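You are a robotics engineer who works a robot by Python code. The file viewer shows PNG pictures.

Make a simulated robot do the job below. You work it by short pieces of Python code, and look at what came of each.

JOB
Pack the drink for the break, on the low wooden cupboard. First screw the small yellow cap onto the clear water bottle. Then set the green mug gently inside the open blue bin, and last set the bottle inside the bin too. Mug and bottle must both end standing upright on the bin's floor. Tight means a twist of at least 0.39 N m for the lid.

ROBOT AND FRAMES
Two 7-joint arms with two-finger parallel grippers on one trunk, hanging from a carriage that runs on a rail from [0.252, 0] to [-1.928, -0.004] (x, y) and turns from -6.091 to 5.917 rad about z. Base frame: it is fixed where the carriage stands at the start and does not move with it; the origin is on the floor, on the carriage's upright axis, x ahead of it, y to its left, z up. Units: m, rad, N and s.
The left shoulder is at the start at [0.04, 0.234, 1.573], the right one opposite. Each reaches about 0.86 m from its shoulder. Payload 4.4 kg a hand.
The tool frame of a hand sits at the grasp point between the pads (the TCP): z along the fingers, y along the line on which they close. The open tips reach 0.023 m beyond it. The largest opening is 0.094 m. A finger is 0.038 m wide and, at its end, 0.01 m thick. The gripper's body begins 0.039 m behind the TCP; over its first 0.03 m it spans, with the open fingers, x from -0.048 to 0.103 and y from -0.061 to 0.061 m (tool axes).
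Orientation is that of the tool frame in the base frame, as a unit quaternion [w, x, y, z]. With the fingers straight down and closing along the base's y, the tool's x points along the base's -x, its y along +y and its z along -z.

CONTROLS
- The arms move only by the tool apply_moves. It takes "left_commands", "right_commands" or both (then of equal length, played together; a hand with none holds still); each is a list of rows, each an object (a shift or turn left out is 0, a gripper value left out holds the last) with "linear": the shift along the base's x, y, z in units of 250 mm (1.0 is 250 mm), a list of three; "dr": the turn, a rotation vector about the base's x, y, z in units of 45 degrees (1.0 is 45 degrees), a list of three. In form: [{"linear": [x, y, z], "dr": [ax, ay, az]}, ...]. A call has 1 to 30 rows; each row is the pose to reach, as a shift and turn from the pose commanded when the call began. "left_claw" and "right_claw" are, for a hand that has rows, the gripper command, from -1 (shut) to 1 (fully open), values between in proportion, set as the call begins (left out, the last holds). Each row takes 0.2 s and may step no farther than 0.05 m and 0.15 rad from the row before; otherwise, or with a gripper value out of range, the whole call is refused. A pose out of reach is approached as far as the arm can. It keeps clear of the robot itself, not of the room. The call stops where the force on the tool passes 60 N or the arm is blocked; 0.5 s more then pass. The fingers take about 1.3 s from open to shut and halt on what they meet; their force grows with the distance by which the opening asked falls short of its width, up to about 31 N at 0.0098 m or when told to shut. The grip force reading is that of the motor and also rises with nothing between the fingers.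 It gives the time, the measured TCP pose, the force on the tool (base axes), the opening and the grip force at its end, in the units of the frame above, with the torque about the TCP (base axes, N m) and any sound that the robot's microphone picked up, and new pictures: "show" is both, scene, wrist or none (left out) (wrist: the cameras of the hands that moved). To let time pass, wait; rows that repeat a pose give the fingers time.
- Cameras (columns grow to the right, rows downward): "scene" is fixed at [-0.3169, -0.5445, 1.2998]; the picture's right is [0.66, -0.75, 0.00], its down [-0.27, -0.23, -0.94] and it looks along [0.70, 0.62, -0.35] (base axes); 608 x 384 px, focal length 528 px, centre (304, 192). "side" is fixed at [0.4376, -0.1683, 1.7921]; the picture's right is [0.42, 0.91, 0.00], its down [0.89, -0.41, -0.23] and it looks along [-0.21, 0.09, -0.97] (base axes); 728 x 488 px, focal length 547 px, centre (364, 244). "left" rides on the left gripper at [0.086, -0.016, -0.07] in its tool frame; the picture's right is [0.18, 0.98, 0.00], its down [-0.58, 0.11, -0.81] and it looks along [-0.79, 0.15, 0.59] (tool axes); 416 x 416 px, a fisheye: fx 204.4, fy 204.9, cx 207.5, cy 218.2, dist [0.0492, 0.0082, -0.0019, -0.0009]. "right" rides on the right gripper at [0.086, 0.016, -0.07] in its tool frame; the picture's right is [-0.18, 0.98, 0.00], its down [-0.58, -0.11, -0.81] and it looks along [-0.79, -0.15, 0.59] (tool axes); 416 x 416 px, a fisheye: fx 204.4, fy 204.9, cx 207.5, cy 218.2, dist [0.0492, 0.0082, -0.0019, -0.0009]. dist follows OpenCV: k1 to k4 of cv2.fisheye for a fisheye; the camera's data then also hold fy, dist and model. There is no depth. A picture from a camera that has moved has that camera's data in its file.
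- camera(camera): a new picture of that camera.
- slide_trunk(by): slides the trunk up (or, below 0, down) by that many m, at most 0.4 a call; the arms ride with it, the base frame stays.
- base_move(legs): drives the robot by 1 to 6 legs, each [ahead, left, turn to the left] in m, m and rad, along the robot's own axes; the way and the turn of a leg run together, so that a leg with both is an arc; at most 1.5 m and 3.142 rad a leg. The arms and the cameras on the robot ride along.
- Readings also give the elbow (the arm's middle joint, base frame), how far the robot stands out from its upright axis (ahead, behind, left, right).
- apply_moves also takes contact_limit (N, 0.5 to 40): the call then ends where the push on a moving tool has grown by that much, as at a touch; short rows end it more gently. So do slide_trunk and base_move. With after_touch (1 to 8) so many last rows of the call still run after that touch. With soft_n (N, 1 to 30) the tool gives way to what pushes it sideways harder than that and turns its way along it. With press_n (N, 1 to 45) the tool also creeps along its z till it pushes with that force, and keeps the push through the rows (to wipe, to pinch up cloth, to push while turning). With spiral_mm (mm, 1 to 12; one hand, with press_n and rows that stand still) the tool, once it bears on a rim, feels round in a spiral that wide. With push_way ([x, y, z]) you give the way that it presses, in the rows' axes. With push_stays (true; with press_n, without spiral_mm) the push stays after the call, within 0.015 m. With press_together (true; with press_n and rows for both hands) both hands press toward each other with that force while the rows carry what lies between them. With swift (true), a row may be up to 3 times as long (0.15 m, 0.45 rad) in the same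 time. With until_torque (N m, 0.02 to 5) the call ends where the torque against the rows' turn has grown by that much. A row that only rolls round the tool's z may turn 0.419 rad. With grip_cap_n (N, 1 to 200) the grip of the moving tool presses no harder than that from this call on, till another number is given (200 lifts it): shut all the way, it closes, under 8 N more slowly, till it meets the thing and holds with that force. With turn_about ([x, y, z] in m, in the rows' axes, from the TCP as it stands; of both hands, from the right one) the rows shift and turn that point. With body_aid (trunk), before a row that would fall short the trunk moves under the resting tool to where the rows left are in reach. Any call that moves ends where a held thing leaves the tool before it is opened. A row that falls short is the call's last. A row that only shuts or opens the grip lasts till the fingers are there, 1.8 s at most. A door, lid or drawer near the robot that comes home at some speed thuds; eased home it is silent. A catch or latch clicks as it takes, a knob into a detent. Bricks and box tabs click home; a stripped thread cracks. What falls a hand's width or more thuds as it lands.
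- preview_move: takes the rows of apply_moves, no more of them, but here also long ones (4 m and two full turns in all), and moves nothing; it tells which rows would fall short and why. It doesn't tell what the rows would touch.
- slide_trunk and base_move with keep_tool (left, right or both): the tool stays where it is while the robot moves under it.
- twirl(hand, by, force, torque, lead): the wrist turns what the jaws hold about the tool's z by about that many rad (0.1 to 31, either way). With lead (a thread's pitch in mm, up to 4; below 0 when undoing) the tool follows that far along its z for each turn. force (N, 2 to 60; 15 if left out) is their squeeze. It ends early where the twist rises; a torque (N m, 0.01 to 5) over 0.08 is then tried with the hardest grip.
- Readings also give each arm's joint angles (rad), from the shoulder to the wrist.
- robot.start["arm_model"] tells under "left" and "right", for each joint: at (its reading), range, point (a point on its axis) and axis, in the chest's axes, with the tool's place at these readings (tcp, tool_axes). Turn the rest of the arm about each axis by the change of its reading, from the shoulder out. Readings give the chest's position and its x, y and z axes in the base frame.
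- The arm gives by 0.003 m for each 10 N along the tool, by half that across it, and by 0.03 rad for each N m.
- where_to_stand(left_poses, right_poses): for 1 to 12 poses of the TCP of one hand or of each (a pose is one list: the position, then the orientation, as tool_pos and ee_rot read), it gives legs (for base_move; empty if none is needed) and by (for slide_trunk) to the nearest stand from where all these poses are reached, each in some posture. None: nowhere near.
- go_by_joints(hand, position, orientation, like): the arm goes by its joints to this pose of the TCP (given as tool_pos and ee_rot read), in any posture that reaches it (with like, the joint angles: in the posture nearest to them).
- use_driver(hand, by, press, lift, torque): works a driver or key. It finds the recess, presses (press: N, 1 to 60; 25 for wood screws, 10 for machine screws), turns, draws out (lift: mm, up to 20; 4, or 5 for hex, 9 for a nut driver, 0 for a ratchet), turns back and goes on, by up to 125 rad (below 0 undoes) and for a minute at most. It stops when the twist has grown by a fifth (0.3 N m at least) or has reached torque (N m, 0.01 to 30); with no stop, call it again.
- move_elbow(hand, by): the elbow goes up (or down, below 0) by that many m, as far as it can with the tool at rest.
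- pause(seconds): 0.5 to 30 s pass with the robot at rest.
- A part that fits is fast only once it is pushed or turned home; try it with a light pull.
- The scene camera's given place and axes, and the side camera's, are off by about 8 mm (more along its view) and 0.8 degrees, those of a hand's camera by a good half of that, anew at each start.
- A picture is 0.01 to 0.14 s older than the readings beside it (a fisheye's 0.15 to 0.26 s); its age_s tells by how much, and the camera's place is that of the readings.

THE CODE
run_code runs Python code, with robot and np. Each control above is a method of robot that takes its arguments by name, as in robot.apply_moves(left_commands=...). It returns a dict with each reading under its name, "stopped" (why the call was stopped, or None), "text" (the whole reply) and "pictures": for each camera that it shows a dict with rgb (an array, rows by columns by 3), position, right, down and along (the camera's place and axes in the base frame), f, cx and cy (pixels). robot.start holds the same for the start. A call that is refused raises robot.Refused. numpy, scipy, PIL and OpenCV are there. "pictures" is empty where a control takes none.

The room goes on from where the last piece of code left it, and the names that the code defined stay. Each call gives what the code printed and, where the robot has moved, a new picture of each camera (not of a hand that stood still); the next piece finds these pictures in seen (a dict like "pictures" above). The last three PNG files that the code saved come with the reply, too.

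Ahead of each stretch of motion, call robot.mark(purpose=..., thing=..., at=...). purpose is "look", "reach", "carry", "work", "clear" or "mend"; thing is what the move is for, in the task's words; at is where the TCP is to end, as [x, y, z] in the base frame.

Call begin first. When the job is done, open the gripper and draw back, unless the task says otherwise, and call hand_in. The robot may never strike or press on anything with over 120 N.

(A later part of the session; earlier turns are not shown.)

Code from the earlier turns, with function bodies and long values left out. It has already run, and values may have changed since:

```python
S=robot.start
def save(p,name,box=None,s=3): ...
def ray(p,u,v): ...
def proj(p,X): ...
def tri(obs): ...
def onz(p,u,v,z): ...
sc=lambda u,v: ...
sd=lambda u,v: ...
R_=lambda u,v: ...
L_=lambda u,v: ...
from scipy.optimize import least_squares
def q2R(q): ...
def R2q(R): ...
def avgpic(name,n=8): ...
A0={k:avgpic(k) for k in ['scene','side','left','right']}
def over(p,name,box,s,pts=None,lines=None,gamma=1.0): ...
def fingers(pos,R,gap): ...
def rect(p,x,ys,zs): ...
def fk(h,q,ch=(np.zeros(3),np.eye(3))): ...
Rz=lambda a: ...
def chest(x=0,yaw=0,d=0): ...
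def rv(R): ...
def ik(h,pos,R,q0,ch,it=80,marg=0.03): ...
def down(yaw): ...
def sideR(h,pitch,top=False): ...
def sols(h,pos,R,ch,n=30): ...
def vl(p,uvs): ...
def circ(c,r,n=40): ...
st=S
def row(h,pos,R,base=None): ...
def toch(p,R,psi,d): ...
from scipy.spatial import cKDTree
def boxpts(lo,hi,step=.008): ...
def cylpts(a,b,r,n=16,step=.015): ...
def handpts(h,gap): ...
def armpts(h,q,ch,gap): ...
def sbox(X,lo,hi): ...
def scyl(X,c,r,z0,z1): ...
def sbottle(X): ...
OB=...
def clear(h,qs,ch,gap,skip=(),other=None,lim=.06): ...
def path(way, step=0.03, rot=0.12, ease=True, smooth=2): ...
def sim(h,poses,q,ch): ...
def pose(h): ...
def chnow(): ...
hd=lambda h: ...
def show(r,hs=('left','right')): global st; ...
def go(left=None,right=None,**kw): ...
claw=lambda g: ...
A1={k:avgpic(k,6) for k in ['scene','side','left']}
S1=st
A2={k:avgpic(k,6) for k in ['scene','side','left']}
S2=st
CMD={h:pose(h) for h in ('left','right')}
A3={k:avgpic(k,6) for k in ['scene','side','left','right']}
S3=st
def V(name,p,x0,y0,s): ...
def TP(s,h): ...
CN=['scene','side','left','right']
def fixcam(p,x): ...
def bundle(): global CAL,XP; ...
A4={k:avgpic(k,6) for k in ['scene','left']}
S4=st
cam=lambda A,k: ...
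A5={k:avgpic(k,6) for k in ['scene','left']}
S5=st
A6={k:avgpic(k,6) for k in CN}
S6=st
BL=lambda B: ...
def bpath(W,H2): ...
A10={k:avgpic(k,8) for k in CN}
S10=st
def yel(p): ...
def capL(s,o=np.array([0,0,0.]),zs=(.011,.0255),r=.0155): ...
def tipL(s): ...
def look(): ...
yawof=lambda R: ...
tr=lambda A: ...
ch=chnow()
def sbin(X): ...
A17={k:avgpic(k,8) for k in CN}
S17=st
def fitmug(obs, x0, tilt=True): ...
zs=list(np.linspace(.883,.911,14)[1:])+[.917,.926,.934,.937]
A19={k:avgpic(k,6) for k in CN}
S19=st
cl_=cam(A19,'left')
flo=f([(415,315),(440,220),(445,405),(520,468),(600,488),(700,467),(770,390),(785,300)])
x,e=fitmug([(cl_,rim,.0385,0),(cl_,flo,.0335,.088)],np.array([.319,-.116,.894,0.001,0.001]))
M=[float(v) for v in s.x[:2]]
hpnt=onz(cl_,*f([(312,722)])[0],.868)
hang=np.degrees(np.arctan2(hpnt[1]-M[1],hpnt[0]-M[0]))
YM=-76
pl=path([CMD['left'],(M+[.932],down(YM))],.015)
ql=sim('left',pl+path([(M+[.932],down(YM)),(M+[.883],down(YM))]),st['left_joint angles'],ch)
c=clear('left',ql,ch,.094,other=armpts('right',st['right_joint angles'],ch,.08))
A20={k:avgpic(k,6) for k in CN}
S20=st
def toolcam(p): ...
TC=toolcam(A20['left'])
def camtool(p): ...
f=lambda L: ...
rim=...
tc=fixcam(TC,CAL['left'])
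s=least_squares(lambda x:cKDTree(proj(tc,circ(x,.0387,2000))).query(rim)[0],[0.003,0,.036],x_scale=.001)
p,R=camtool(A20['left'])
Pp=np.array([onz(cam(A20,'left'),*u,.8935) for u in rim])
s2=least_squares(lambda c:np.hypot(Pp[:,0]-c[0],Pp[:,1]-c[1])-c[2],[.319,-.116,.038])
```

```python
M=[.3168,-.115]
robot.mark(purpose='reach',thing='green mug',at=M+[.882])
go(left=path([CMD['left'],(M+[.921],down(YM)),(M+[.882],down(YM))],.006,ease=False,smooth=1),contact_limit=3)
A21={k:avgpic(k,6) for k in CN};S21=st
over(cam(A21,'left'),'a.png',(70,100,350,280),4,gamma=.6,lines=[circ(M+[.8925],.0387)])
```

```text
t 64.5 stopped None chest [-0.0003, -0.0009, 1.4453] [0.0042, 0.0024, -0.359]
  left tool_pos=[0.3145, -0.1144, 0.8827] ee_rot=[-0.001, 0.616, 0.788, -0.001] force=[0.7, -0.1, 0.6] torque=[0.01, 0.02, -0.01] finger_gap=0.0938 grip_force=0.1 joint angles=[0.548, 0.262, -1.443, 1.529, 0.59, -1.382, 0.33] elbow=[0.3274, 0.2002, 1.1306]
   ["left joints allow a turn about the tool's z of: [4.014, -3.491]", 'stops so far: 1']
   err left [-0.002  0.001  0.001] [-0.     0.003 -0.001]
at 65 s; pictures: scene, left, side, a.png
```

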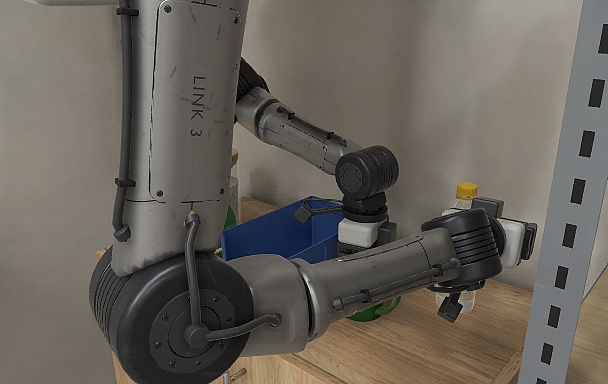

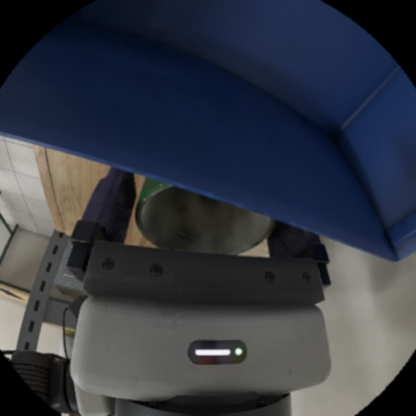

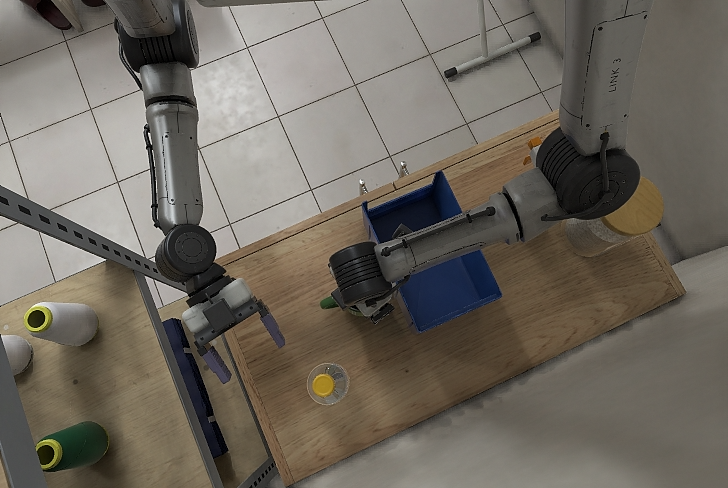

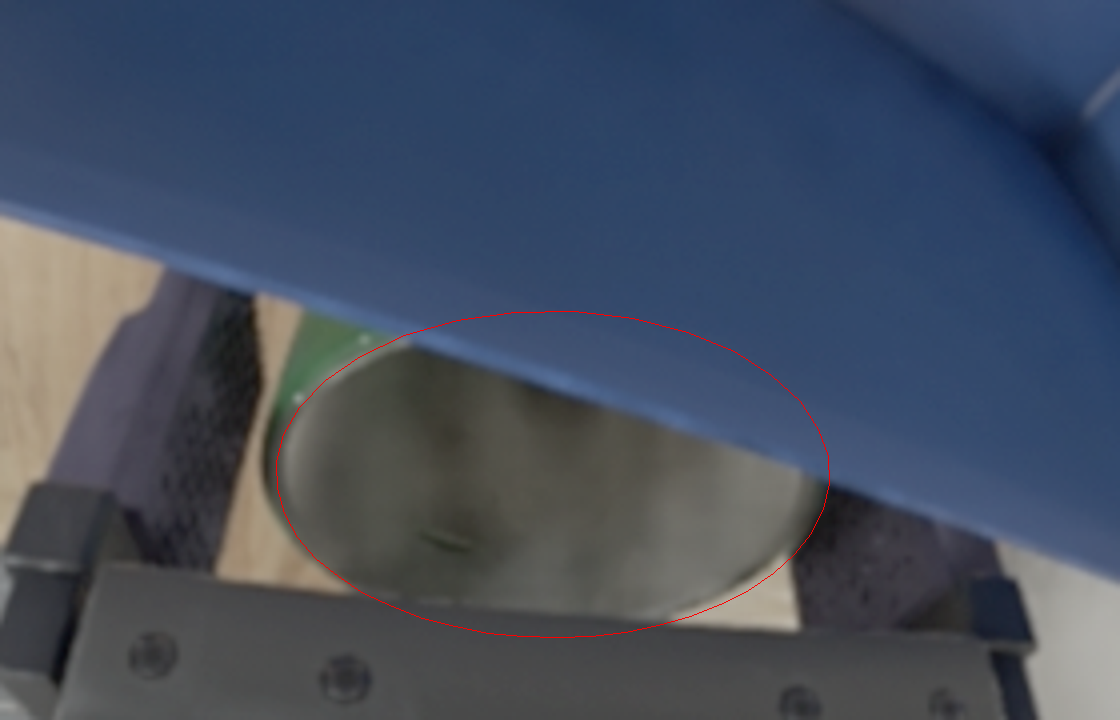

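```python
go(left=[CMD['left']],left_claw=-1,grip_cap_n=25)
assert .07<st['left_finger_gap']<.085
MP=[.279,.023];YP=-120;S22=st
l3=path([CMD['left'],([M[0],M[1]-.004,.93],down(YM)),([M[0],M[1]-.004,1.045],down(YM)),(MP+[1.045],down(YP)),(MP+[1.025],down(YP))],.018,.1,smooth=1)
ql=sim('left',l3,st['left_joint angles'],ch);c=clear('left',ql,ch,.08,skip=['mug'],other=armpts('right',st['right_joint angles'],ch,.08));print(len(l3),c,ql[-1])
mugpts=np.vstack([cylpts([0,0,-.085],[0,0,.011],.040,32,.01),boxpts([-.013,-.084,-.07],[.002,-.04,0])])
cm=lambda L:[float(sbin(mugpts@(R@down(YM).T).T+p).min().round(3)) for p,R in L];print(cm(l3))
t=robot.preview_move(left_commands=[row('left',*p,CMD['left']) for p in l3])['text'];print(t)
assert 'every row' in t and min(cm(l3))>.008 and c['spray'][0]>.02
robot.mark(purpose='carry',thing='green mug',at=MP+[.886])
go(left=l3)
A23={k:avgpic(k,6) for k in CN};S23=st
binL=lambda z,i=0:np.array([[-.116+i,-.073+i,z],[.116-i,-.073+i,z],[.116-i,.073-i,z],[-.116+i,.073-i,z],[-.116+i,-.073+i,z]])@Rz(-.0215).T+[.3086,.0136,0]
dense=lambda L:np.vstack([np.linspace(a,b,20) for a,b in zip(L[:-1],L[1:])])
p,R=pose('left')
over(cam(A23,'left'),'a.png',(20,0,400,280),3,gamma=.6,lines=[circ(p+[0,0,.0105],.0387),dense(binL(.9225))])
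over(cam(A23,'side'),'b.png',(330,130,560,350),4,gamma=.6,lines=[binL(.9225)])
ld=path([CMD['left'],(MP+[.882],down(YP))]);print(cm(ld),clear('left',sim('left',ld,st['left_joint angles'],ch),ch,.094,skip=['mug']))
```

```text
t 65.7 stopped None chest [-0.0002, -0.0009, 1.4453] [0.0042, 0.0024, -0.359]
  left tool_pos=[0.315, -0.1143, 0.8828] ee_rot=[-0.001, 0.616, 0.788, -0.001] force=[0.8, -0.4, -0.5] torque=[-0.01, 0.06, -0.02] finger_gap=0.0794 grip_force=24.8 joint angles=[0.548, 0.262, -1.443, 1.529, 0.592, -1.382, 0.328] elbow=[0.3281, 0.2016, 1.1306]
   ['left_mean force: [0.27, 0.25, -0.13]', 'right_mean force: [0.03, -0.29, -0.03]', "left joints allow a turn about the tool's z of: [4.014, -3.491]", 'stops so far: 1']
   err left [-0.002  0.001  0.001] [-0.     0.003 -0.001]
21 {'bin': (0.021, 'body', 0), 'spray': (0.032, 'elbow', 0)} [ 0.704  0.677 -1.581  2.274  0.698 -1.586 -0.143]
[0.015, 0.016, 0.017, 0.018, 0.018, 0.018, 0.018, 0.018, 0.023, 0.036, 0.038, 0.037, 0.037, 0.037, 0.037, 0.037, 0.038, 0.044, 0.039, 0.03, 0.027]
every row is in reach
t 70.2 stopped None chest [-0.0001, -0.0003, 1.4437] [0.0042, 0.0024, -0.359]
  left tool_pos=[0.2777, 0.0227, 1.025] ee_rot=[-0.001, 0.867, 0.499, 0.0] force=[-0.6, 0.4, -2.5] torque=[-0.01, -0.04, -0.03] finger_gap=0.0794 grip_force=24.5 joint angles=[0.71, 0.677, -1.592, 2.278, 0.696, -1.583, -0.136] elbow=[0.3846, 0.3318, 1.2072]
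   ["left joints allow a turn about the tool's z of: [3.491, -4.538]", 'stops so far: 1']
   err left [-0.001 -0.     0.   ] [ 0.002  0.001 -0.003]
[0.022, 0.015, 0.015, 0.015, 0.015, 0.015, 0.015] {'bin': (0.014, 'fing', 4), 'spray': (0.026, 'fore', 6)}
at 70 s; pictures: scene, left, side, a.png, b.png
```

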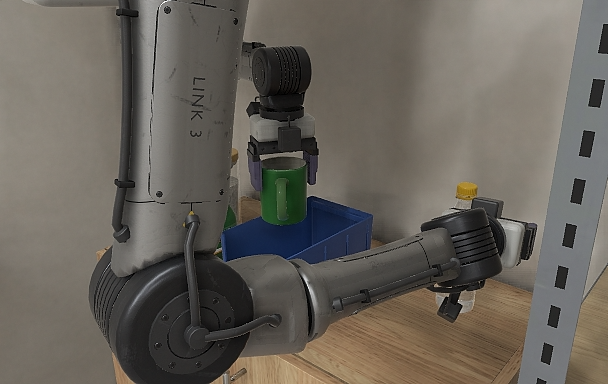

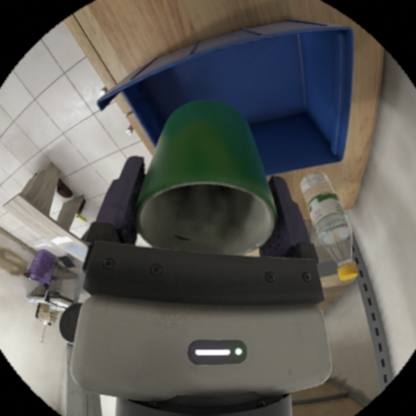

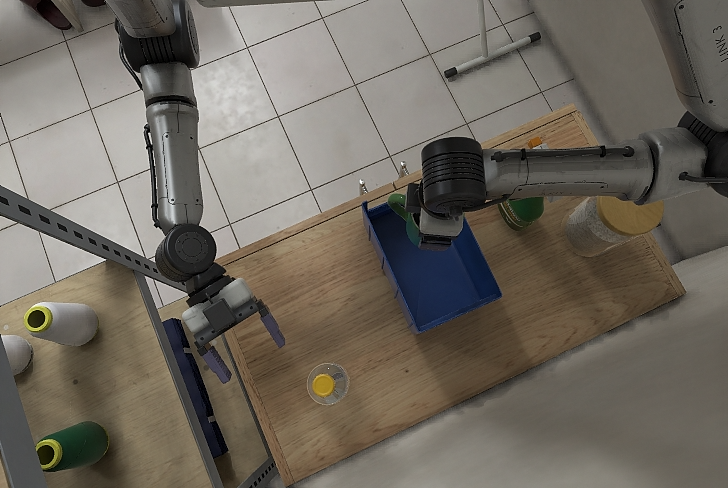

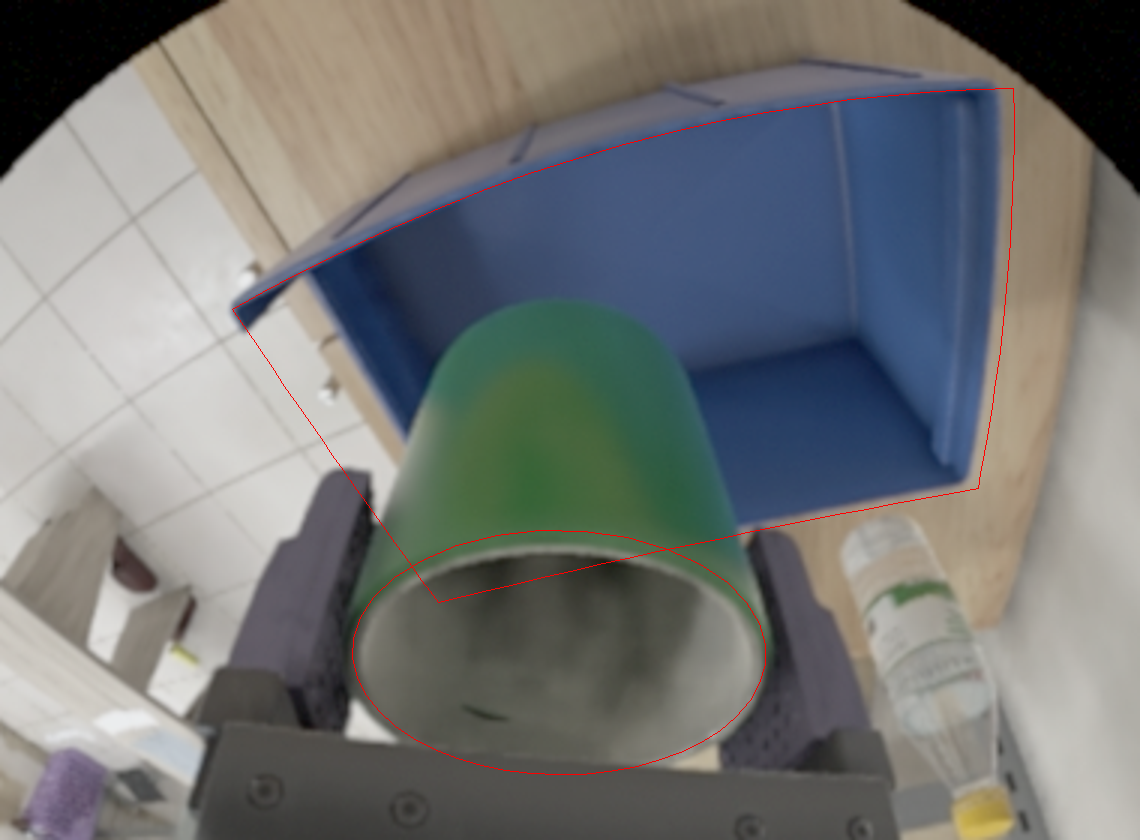

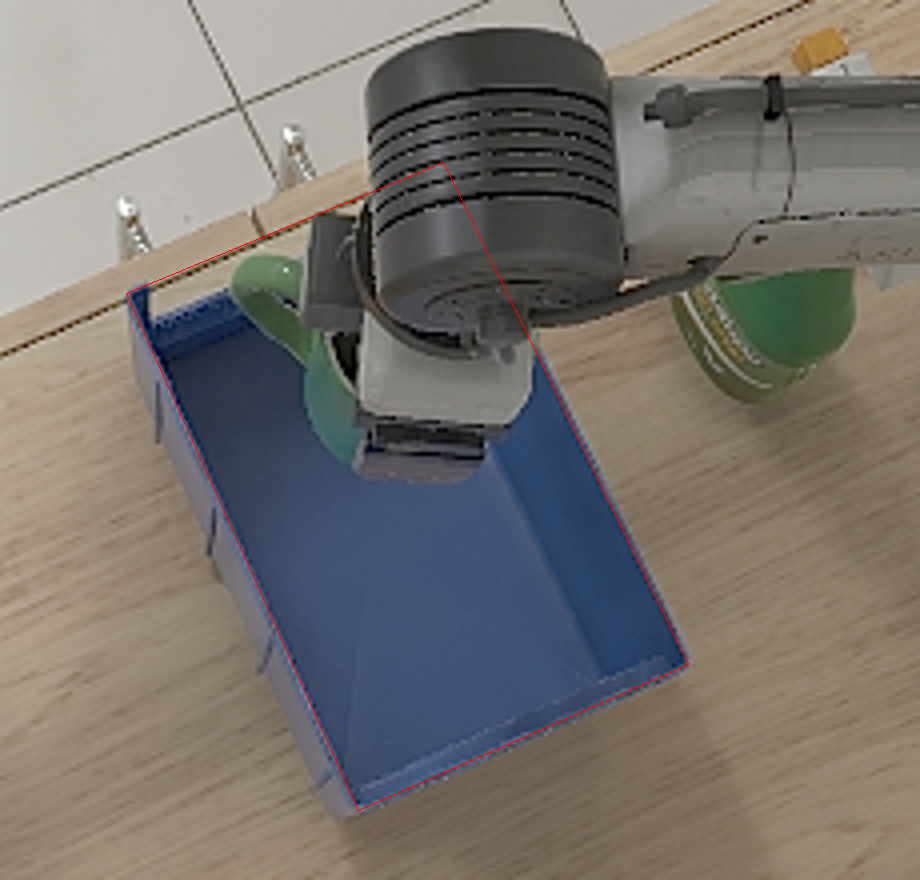

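```python
MP=[.2815,.023]
zs=list(np.linspace(1.025,.895,21)[1:])+list(np.arange(.893,.8775,-.002))
go(left=[(np.array([np.interp(z,[1.0,1.025],[MP[0],.279]),MP[1],z]),down(YP)) for z in zs],contact_limit=2.5)
A24={k:avgpic(k,6) for k in CN};S24=st
```

```text
t 77.3 stopped stopped in row 27 (left hand): the force on the tool changed by as much as was asked; the commanded pose now lies on the row's line, as far along as the tool got chest [0.0, -0.0004, 1.4438] [0.0042, 0.0024, -0.359]
  left tool_pos=[0.2801, 0.0222, 0.8869] ee_rot=[-0.001, 0.866, 0.5, 0.0] force=[0.0, 0.9, -3.6] torque=[0.01, -0.02, 0.01] finger_gap=0.0794 grip_force=24.9 joint angles=[0.578, 0.599, -1.676, 1.88, 0.541, -1.276, -0.241] elbow=[0.3495, 0.318, 1.1646]
   ["left joints allow a turn about the tool's z of: [3.491, -4.538]", 'stops so far: 1', "stopped in row 27 (left hand): the force on the tool changed by as much as was asked; the commanded pose now lies on the row's line, as far along as the tool got"]
   err left [-0.001 -0.001  0.008] [0.002 0.001 0.   ]
at 77 s; pictures: scene, left, side
```

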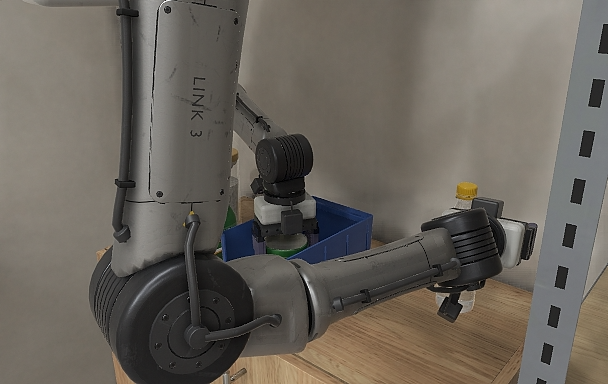

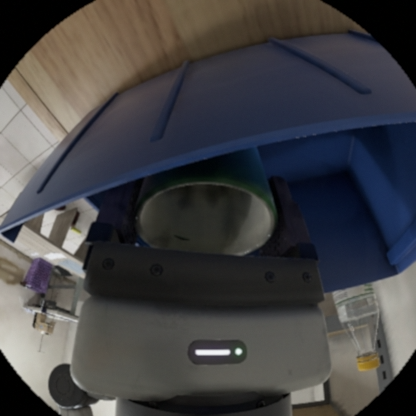

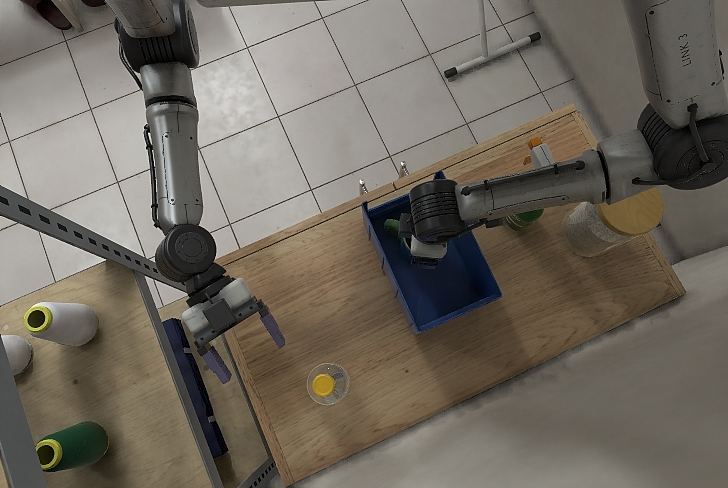

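```python
p0,R0=CMD['left']
go(left=[(p0-[0,0,z],R0) for z in (.0007,.0014)])
```

```text
t 77.8 stopped None chest [-0.0001, -0.0004, 1.4439] [0.0042, 0.0024, -0.359]
  left tool_pos=[0.2806, 0.0224, 0.8868] ee_rot=[-0.001, 0.866, 0.5, -0.001] force=[-1.4, -0.2, -0.8] torque=[0.11, 0.11, 0.04] finger_gap=0.0794 grip_force=24.6 joint angles=[0.579, 0.6, -1.674, 1.878, 0.548, -1.274, -0.243] elbow=[0.3491, 0.3172, 1.1676]
   ["left joints allow a turn about the tool's z of: [3.491, -4.538]", 'stops so far: 1']
   err left [0.001 0.    0.001] [-0.001  0.002  0.   ]
at 78 s; pictures: scene, side
```

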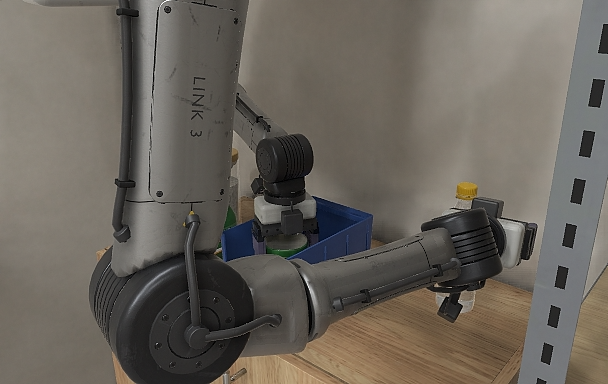

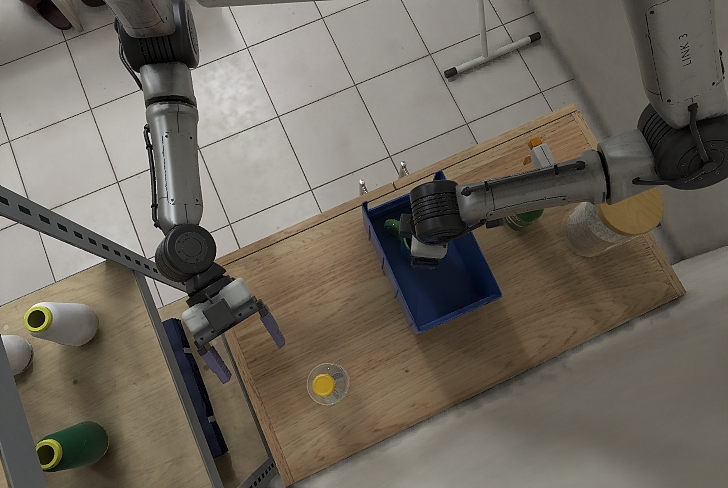

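```python
p0,R0=CMD['left']
robot.mark(purpose='clear',thing='green mug',at=[float(p0[0]),float(p0[1]),.985])
go(left=[(p0,R0)]*4+[(np.r_[p0[:2],z],R0) for z in (.889,.896,.906,.918,.933,.951,.970,.985)],left_claw=1)
assert st['stopped'] is None and np.linalg.norm(st['left_force'])<2.5
B=[.4338,-.2265];YB=-100
l4=path([CMD['left'],([.30,-.01,1.02],down(-117)),([.39,-.15,1.068],down(-104)),(B+[1.066],down(YB)),(B+[1.055],down(YB))],.026,smooth=1)
ql=sim('left',l4,st['left_joint angles'],ch);c=clear('left',ql,ch,.06,skip=['mug'],other=armpts('right',st['right_joint angles'],ch,.08));print(c)
assert all(v[0]>.012 for v in c.values())
robot.mark(purpose='reach',thing='clear water bottle',at=B+[1.026])
go(left=l4,left_claw=claw(.056))
A25={k:avgpic(k,6) for k in CN};S25=st
over(cam(A25,'left'),'a.png',(130,110,290,240),7,gamma=.7,lines=[circ(B+[z],.0158) for z in (1.002,1.016)])
over(cam(A25,'side'),'b.png',(330,140,530,350),5,gamma=.6,lines=[binL(.9225),circ(MP+[.8965],.040)])
over(cam(A25,'scene'),'c.png',(200,110,520,340),4,gamma=.7)
```

```text
t 81.1 stopped None chest [0.0, -0.0004, 1.4439] [0.0042, 0.0024, -0.359]
  left tool_pos=[0.2847, 0.0198, 0.9849] ee_rot=[0.002, 0.866, 0.5, 0.0] force=[0.0, -0.1, -0.4] torque=[0.0, -0.01, 0.02] finger_gap=0.0942 grip_force=0.2 joint angles=[0.667, 0.665, -1.609, 2.162, 0.641, -1.489, -0.185] elbow=[0.3721, 0.3323, 1.1974]
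   ["left joints allow a turn about the tool's z of: [3.491, -4.538]", 'stops so far: 1']
   err left [ 0.005 -0.002 -0.   ] [-0.005 -0.003 -0.   ]
{'bin': (0.054, 'fing', 0), 'bottle': (0.021, 'fing', 14), 'other': (0.044, 'fing', 14)}
t 84.6 stopped None chest [-0.0002, -0.0002, 1.4448] [0.0042, 0.0024, -0.359]
  left tool_pos=[0.4336, -0.2252, 1.0536] ee_rot=[0.002, 0.767, 0.642, -0.002] force=[-0.5, 0.1, 0.4] torque=[0.0, -0.03, -0.02] finger_gap=0.0555 grip_force=0.0 joint angles=[0.944, 0.093, -1.349, 1.382, 0.93, -1.578, -0.176] elbow=[0.4101, 0.1022, 1.2306]
   ["left joints allow a turn about the tool's z of: [2.967, -3.665]", 'stops so far: 1']
   err left [-0.     0.001 -0.001] [-0.006  0.001 -0.002]
at 85 s; pictures: scene, left, side, a.png, b.png, c.png
```

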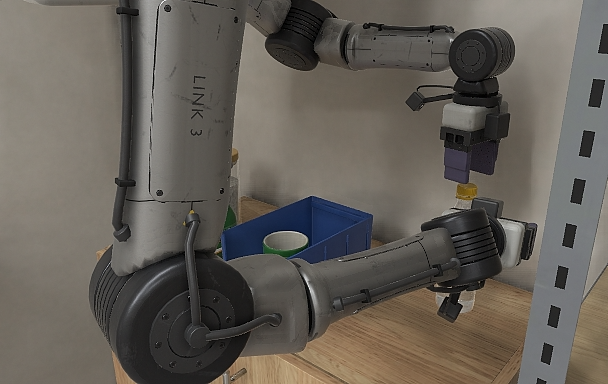

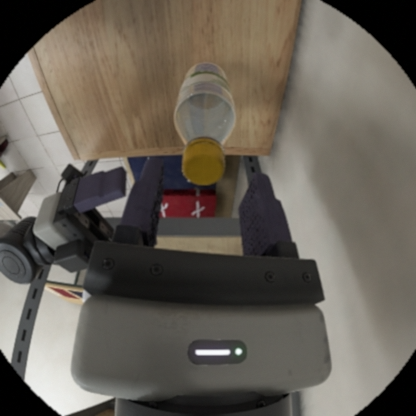

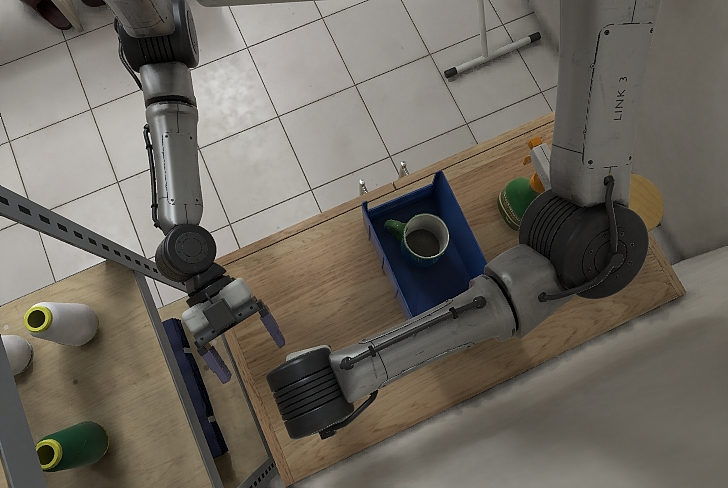

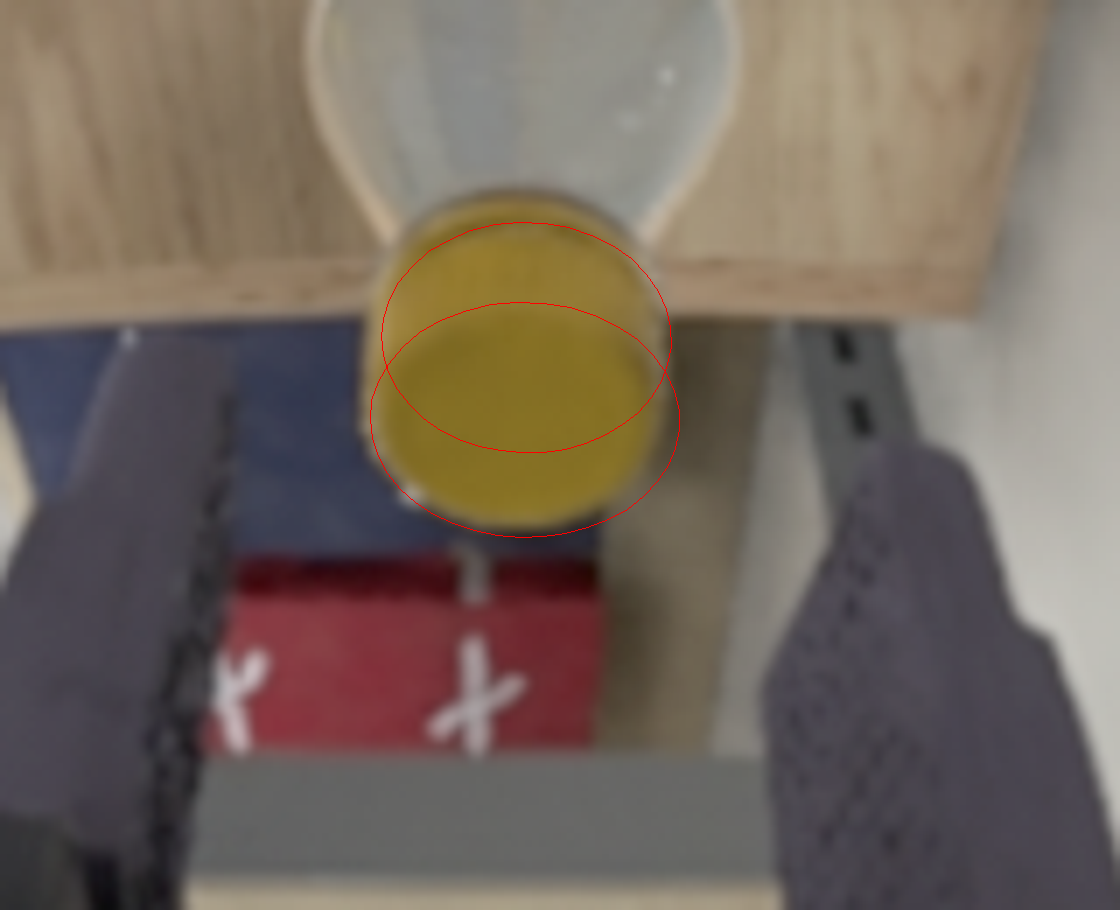

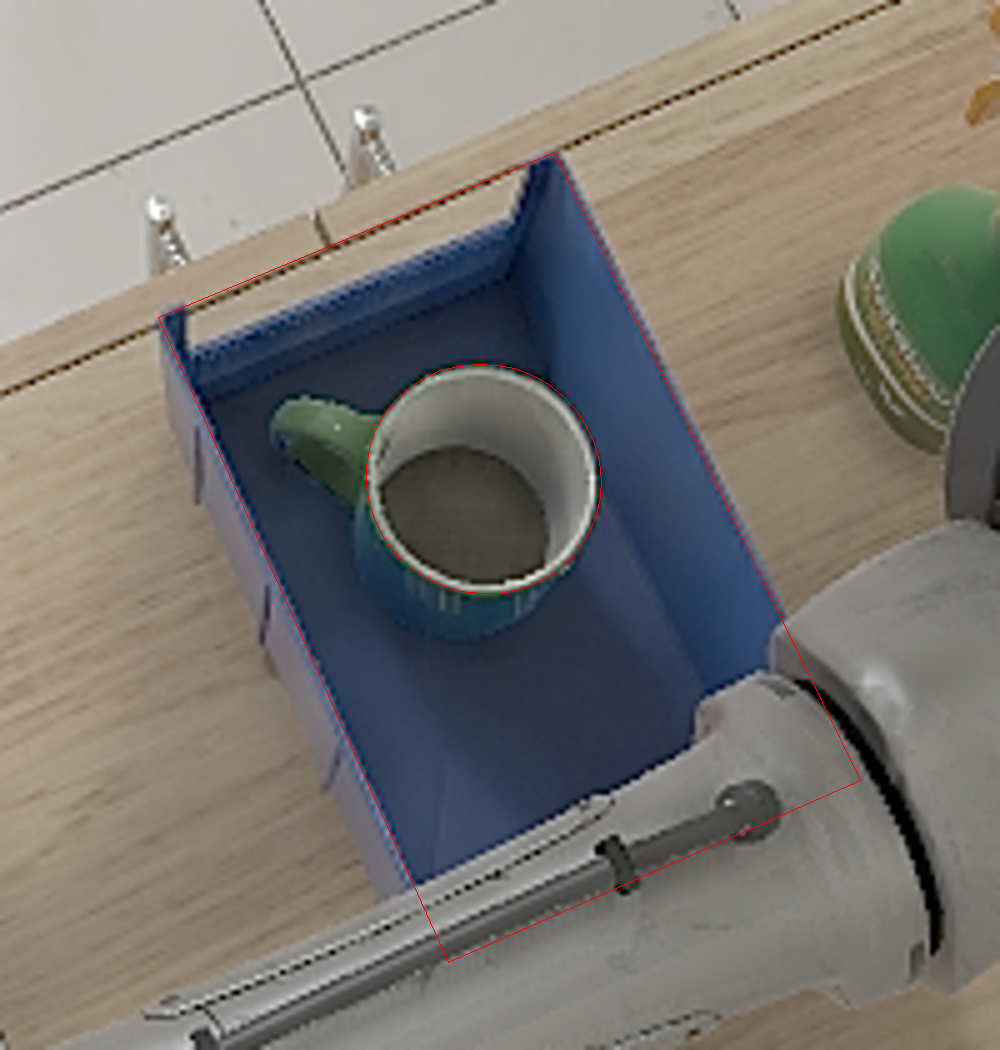

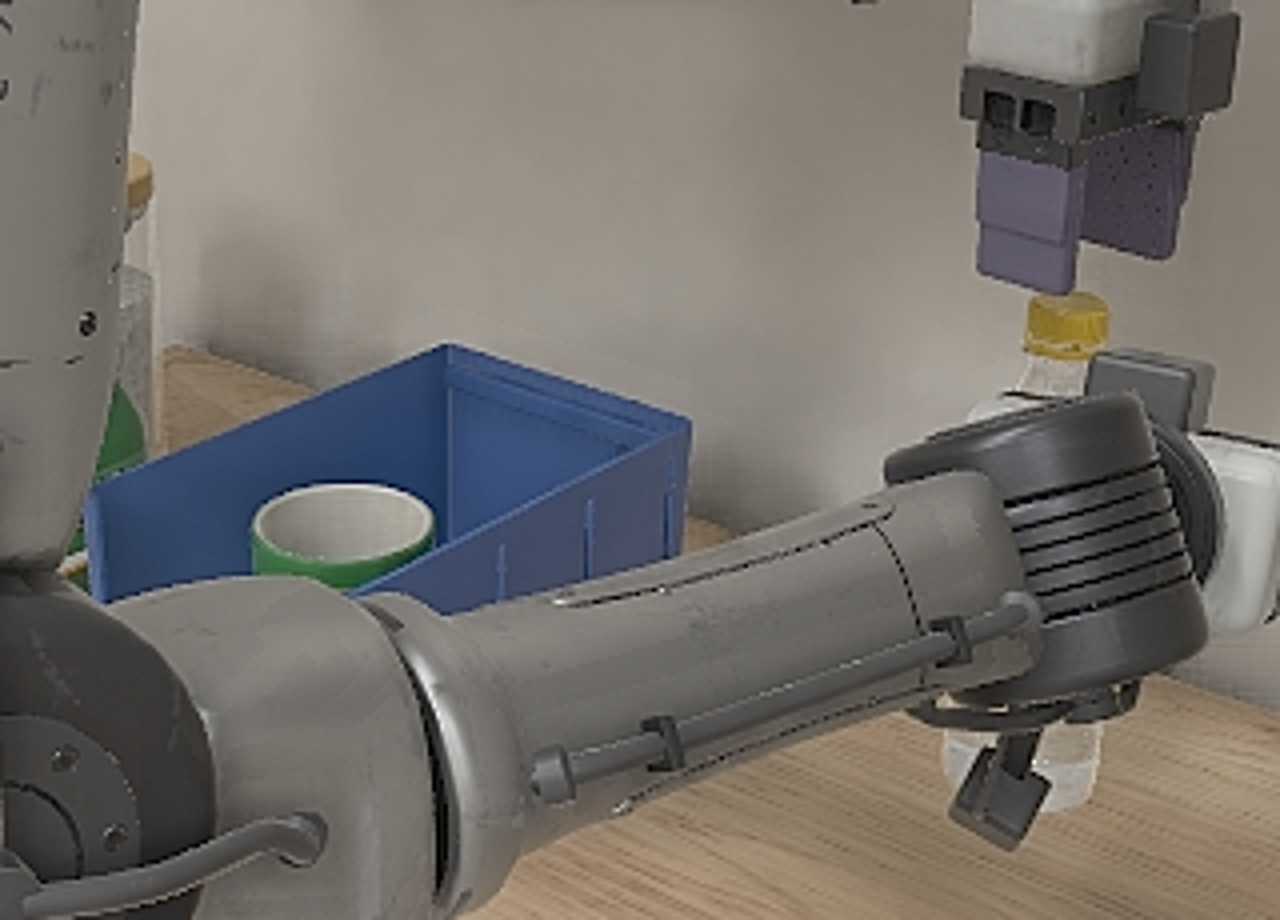

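```python
B=[.4328,-.2268];M=MP
OB['mug']=lambda X:scyl(X,MP,.0405,.8,.897)
go(left=path([CMD['left'],(B+[1.017],down(YB))],.006,ease=False),contact_limit=3)
assert st['stopped'] is None
go(left=[CMD['left']],left_claw=-1,grip_cap_n=200)
A26=look();S26=st
BP=[.365,-.006]
l5=path([CMD['left'],([B[0]+.002,B[1]+.003,1.08],down(YB)),([.43,-.20,1.175],down(YB)),(BP+[1.175],down(YB)),(BP+[1.155],down(YB))],.018,smooth=2)
ql=sim('left',l5,st['left_joint angles'],ch);c=clear('left',ql,ch,.032,skip=['bottle'],other=armpts('right',st['right_joint angles'],ch,.08));print(len(l5),c,ql[-1])
bp=cylpts([0,0,-.22],[0,0,-.08],.032,32,.01);T=cKDTree(np.vstack(list(armpts('right',st['right_joint angles'],ch,.08).values())))
print([float(sbin(bp+p).min().round(3)) for p,R in l5],min(T.query(bp+p)[0].min() for p,R in l5))
print(robot.preview_move(left_commands=[row('left',*p,CMD['left']) for p in l5+[(BP+[1.015],down(YB))]])['text'])
```

```text
t 86.5 stopped None chest [-0.0002, -0.0002, 1.4448] [0.0042, 0.0024, -0.359]
  left tool_pos=[0.4343, -0.227, 1.0157] ee_rot=[0.002, 0.766, 0.642, -0.002] force=[-1.2, -0.5, -0.1] torque=[0.01, 0.01, -0.02] finger_gap=0.0555 grip_force=0.1 joint angles=[0.904, 0.072, -1.372, 1.295, 0.894, -1.503, -0.213] elbow=[0.3983, 0.0964, 1.2158]
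   ["left joints allow a turn about the tool's z of: [2.967, -3.665]", 'stops so far: 1']
   err left [ 0.002 -0.    -0.001] [-0.006  0.001 -0.001]
t 87.4 stopped None chest [-0.0002, -0.0002, 1.4448] [0.0042, 0.0024, -0.359]
  left tool_pos=[0.4342, -0.227, 1.0158] ee_rot=[0.003, 0.767, 0.641, -0.003] force=[-0.1, 0.2, 0.8] torque=[-0.02, -0.01, 0.02] finger_gap=0.0309 grip_force=31.3 joint angles=[0.902, 0.072, -1.372, 1.297, 0.894, -1.503, -0.213] elbow=[0.3983, 0.0964, 1.2158]
   ['left_mean force: [-0.21, -0.17, 0.11]', 'right_mean force: [-0.09, -0.15, -0.01]', "left joints allow a turn about the tool's z of: [2.967, -3.665]", 'stops so far: 1']
   err left [ 0.001 -0.    -0.001] [-0.009  0.001 -0.004]
24 {'other': (0.045, 'fing', 0), 'wall': (0.052, 'elbow', 13)} [ 0.854  0.64  -1.21   2.29   1.069 -1.845  0.087]
[0.132, 0.131, 0.131, 0.13, 0.127, 0.124, 0.119, 0.115, 0.111, 0.107, 0.097, 0.083, 0.067, 0.053, 0.041, 0.033, 0.032, 0.032, 0.032, 0.032, 0.032, 0.029, 0.023, 0.019] 0.04919505395774938
every row is in reach
at 87 s; pictures: scene, left, side, a.png
```

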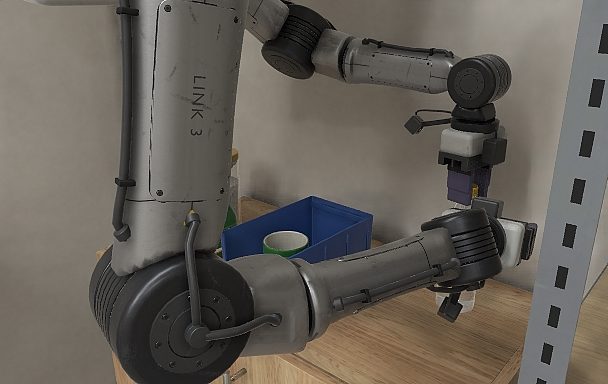

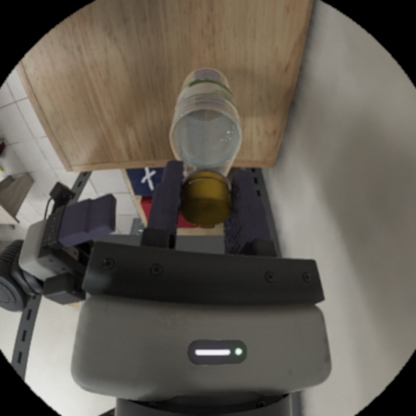

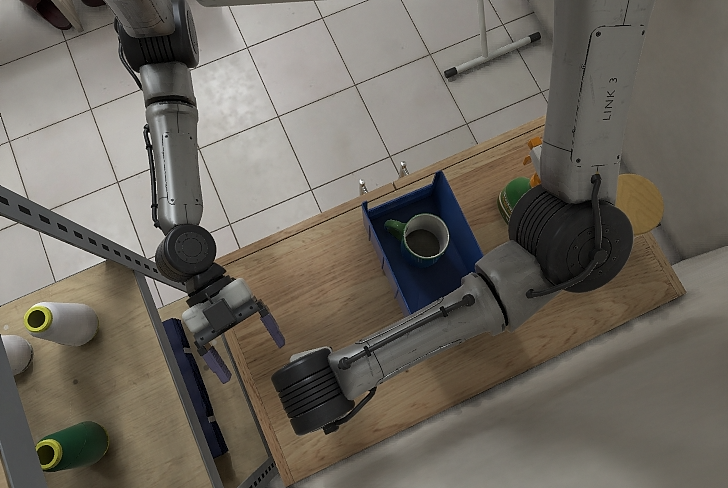

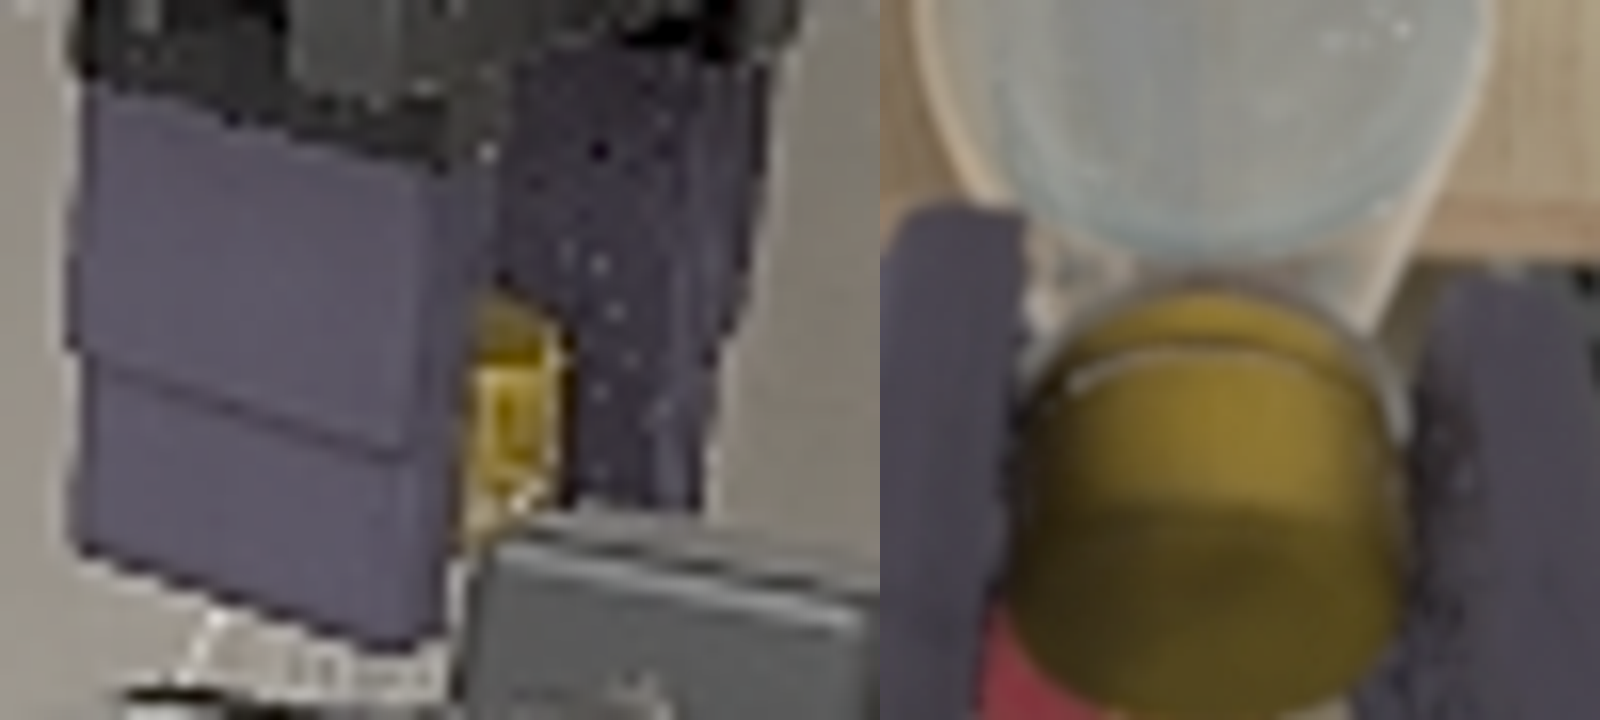

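```python
robot.mark(purpose='carry',thing='clear water bottle',at=BP+[1.02])
go(left=l5)
A27={k:avgpic(k,6) for k in CN};S27=st
p,R=pose('left');dz=p[2]-1.0158
Ls=[circ([p[0],p[1],z+dz],r) for z,r in [(.80,.029),(.862,.032),(.909,.032)]]
over(cam(A27,'left'),'a.png',(90,0,350,240),4,gamma=.6,lines=Ls+[dense(binL(.9225))])
over(cam(A27,'scene'),'b.png',(240,60,400,280),5,gamma=.7,lines=Ls)
over(cam(A27,'side'),'c.png',(340,170,540,350),5,gamma=.6,lines=Ls)
```

```text
t 92.6 stopped None chest [-0.0008, -0.0003, 1.4446] [0.0042, 0.0024, -0.359]
  left tool_pos=[0.3673, -0.0048, 1.1546] ee_rot=[0.003, 0.767, 0.641, -0.003] force=[-0.1, 0.1, -4.8] torque=[-0.01, -0.03, 0.03] finger_gap=0.0308 grip_force=31.3 joint angles=[0.995, 0.682, -1.37, 2.295, 1.119, -1.717, 0.14] elbow=[0.4425, 0.3122, 1.2807]
   ["left joints allow a turn about the tool's z of: [3.316, -2.967]", 'stops so far: 1']
   err left [ 0.002  0.001 -0.   ] [-0.009  0.001 -0.004]
at 93 s; pictures: scene, left, side, a.png, b.png, c.png
```

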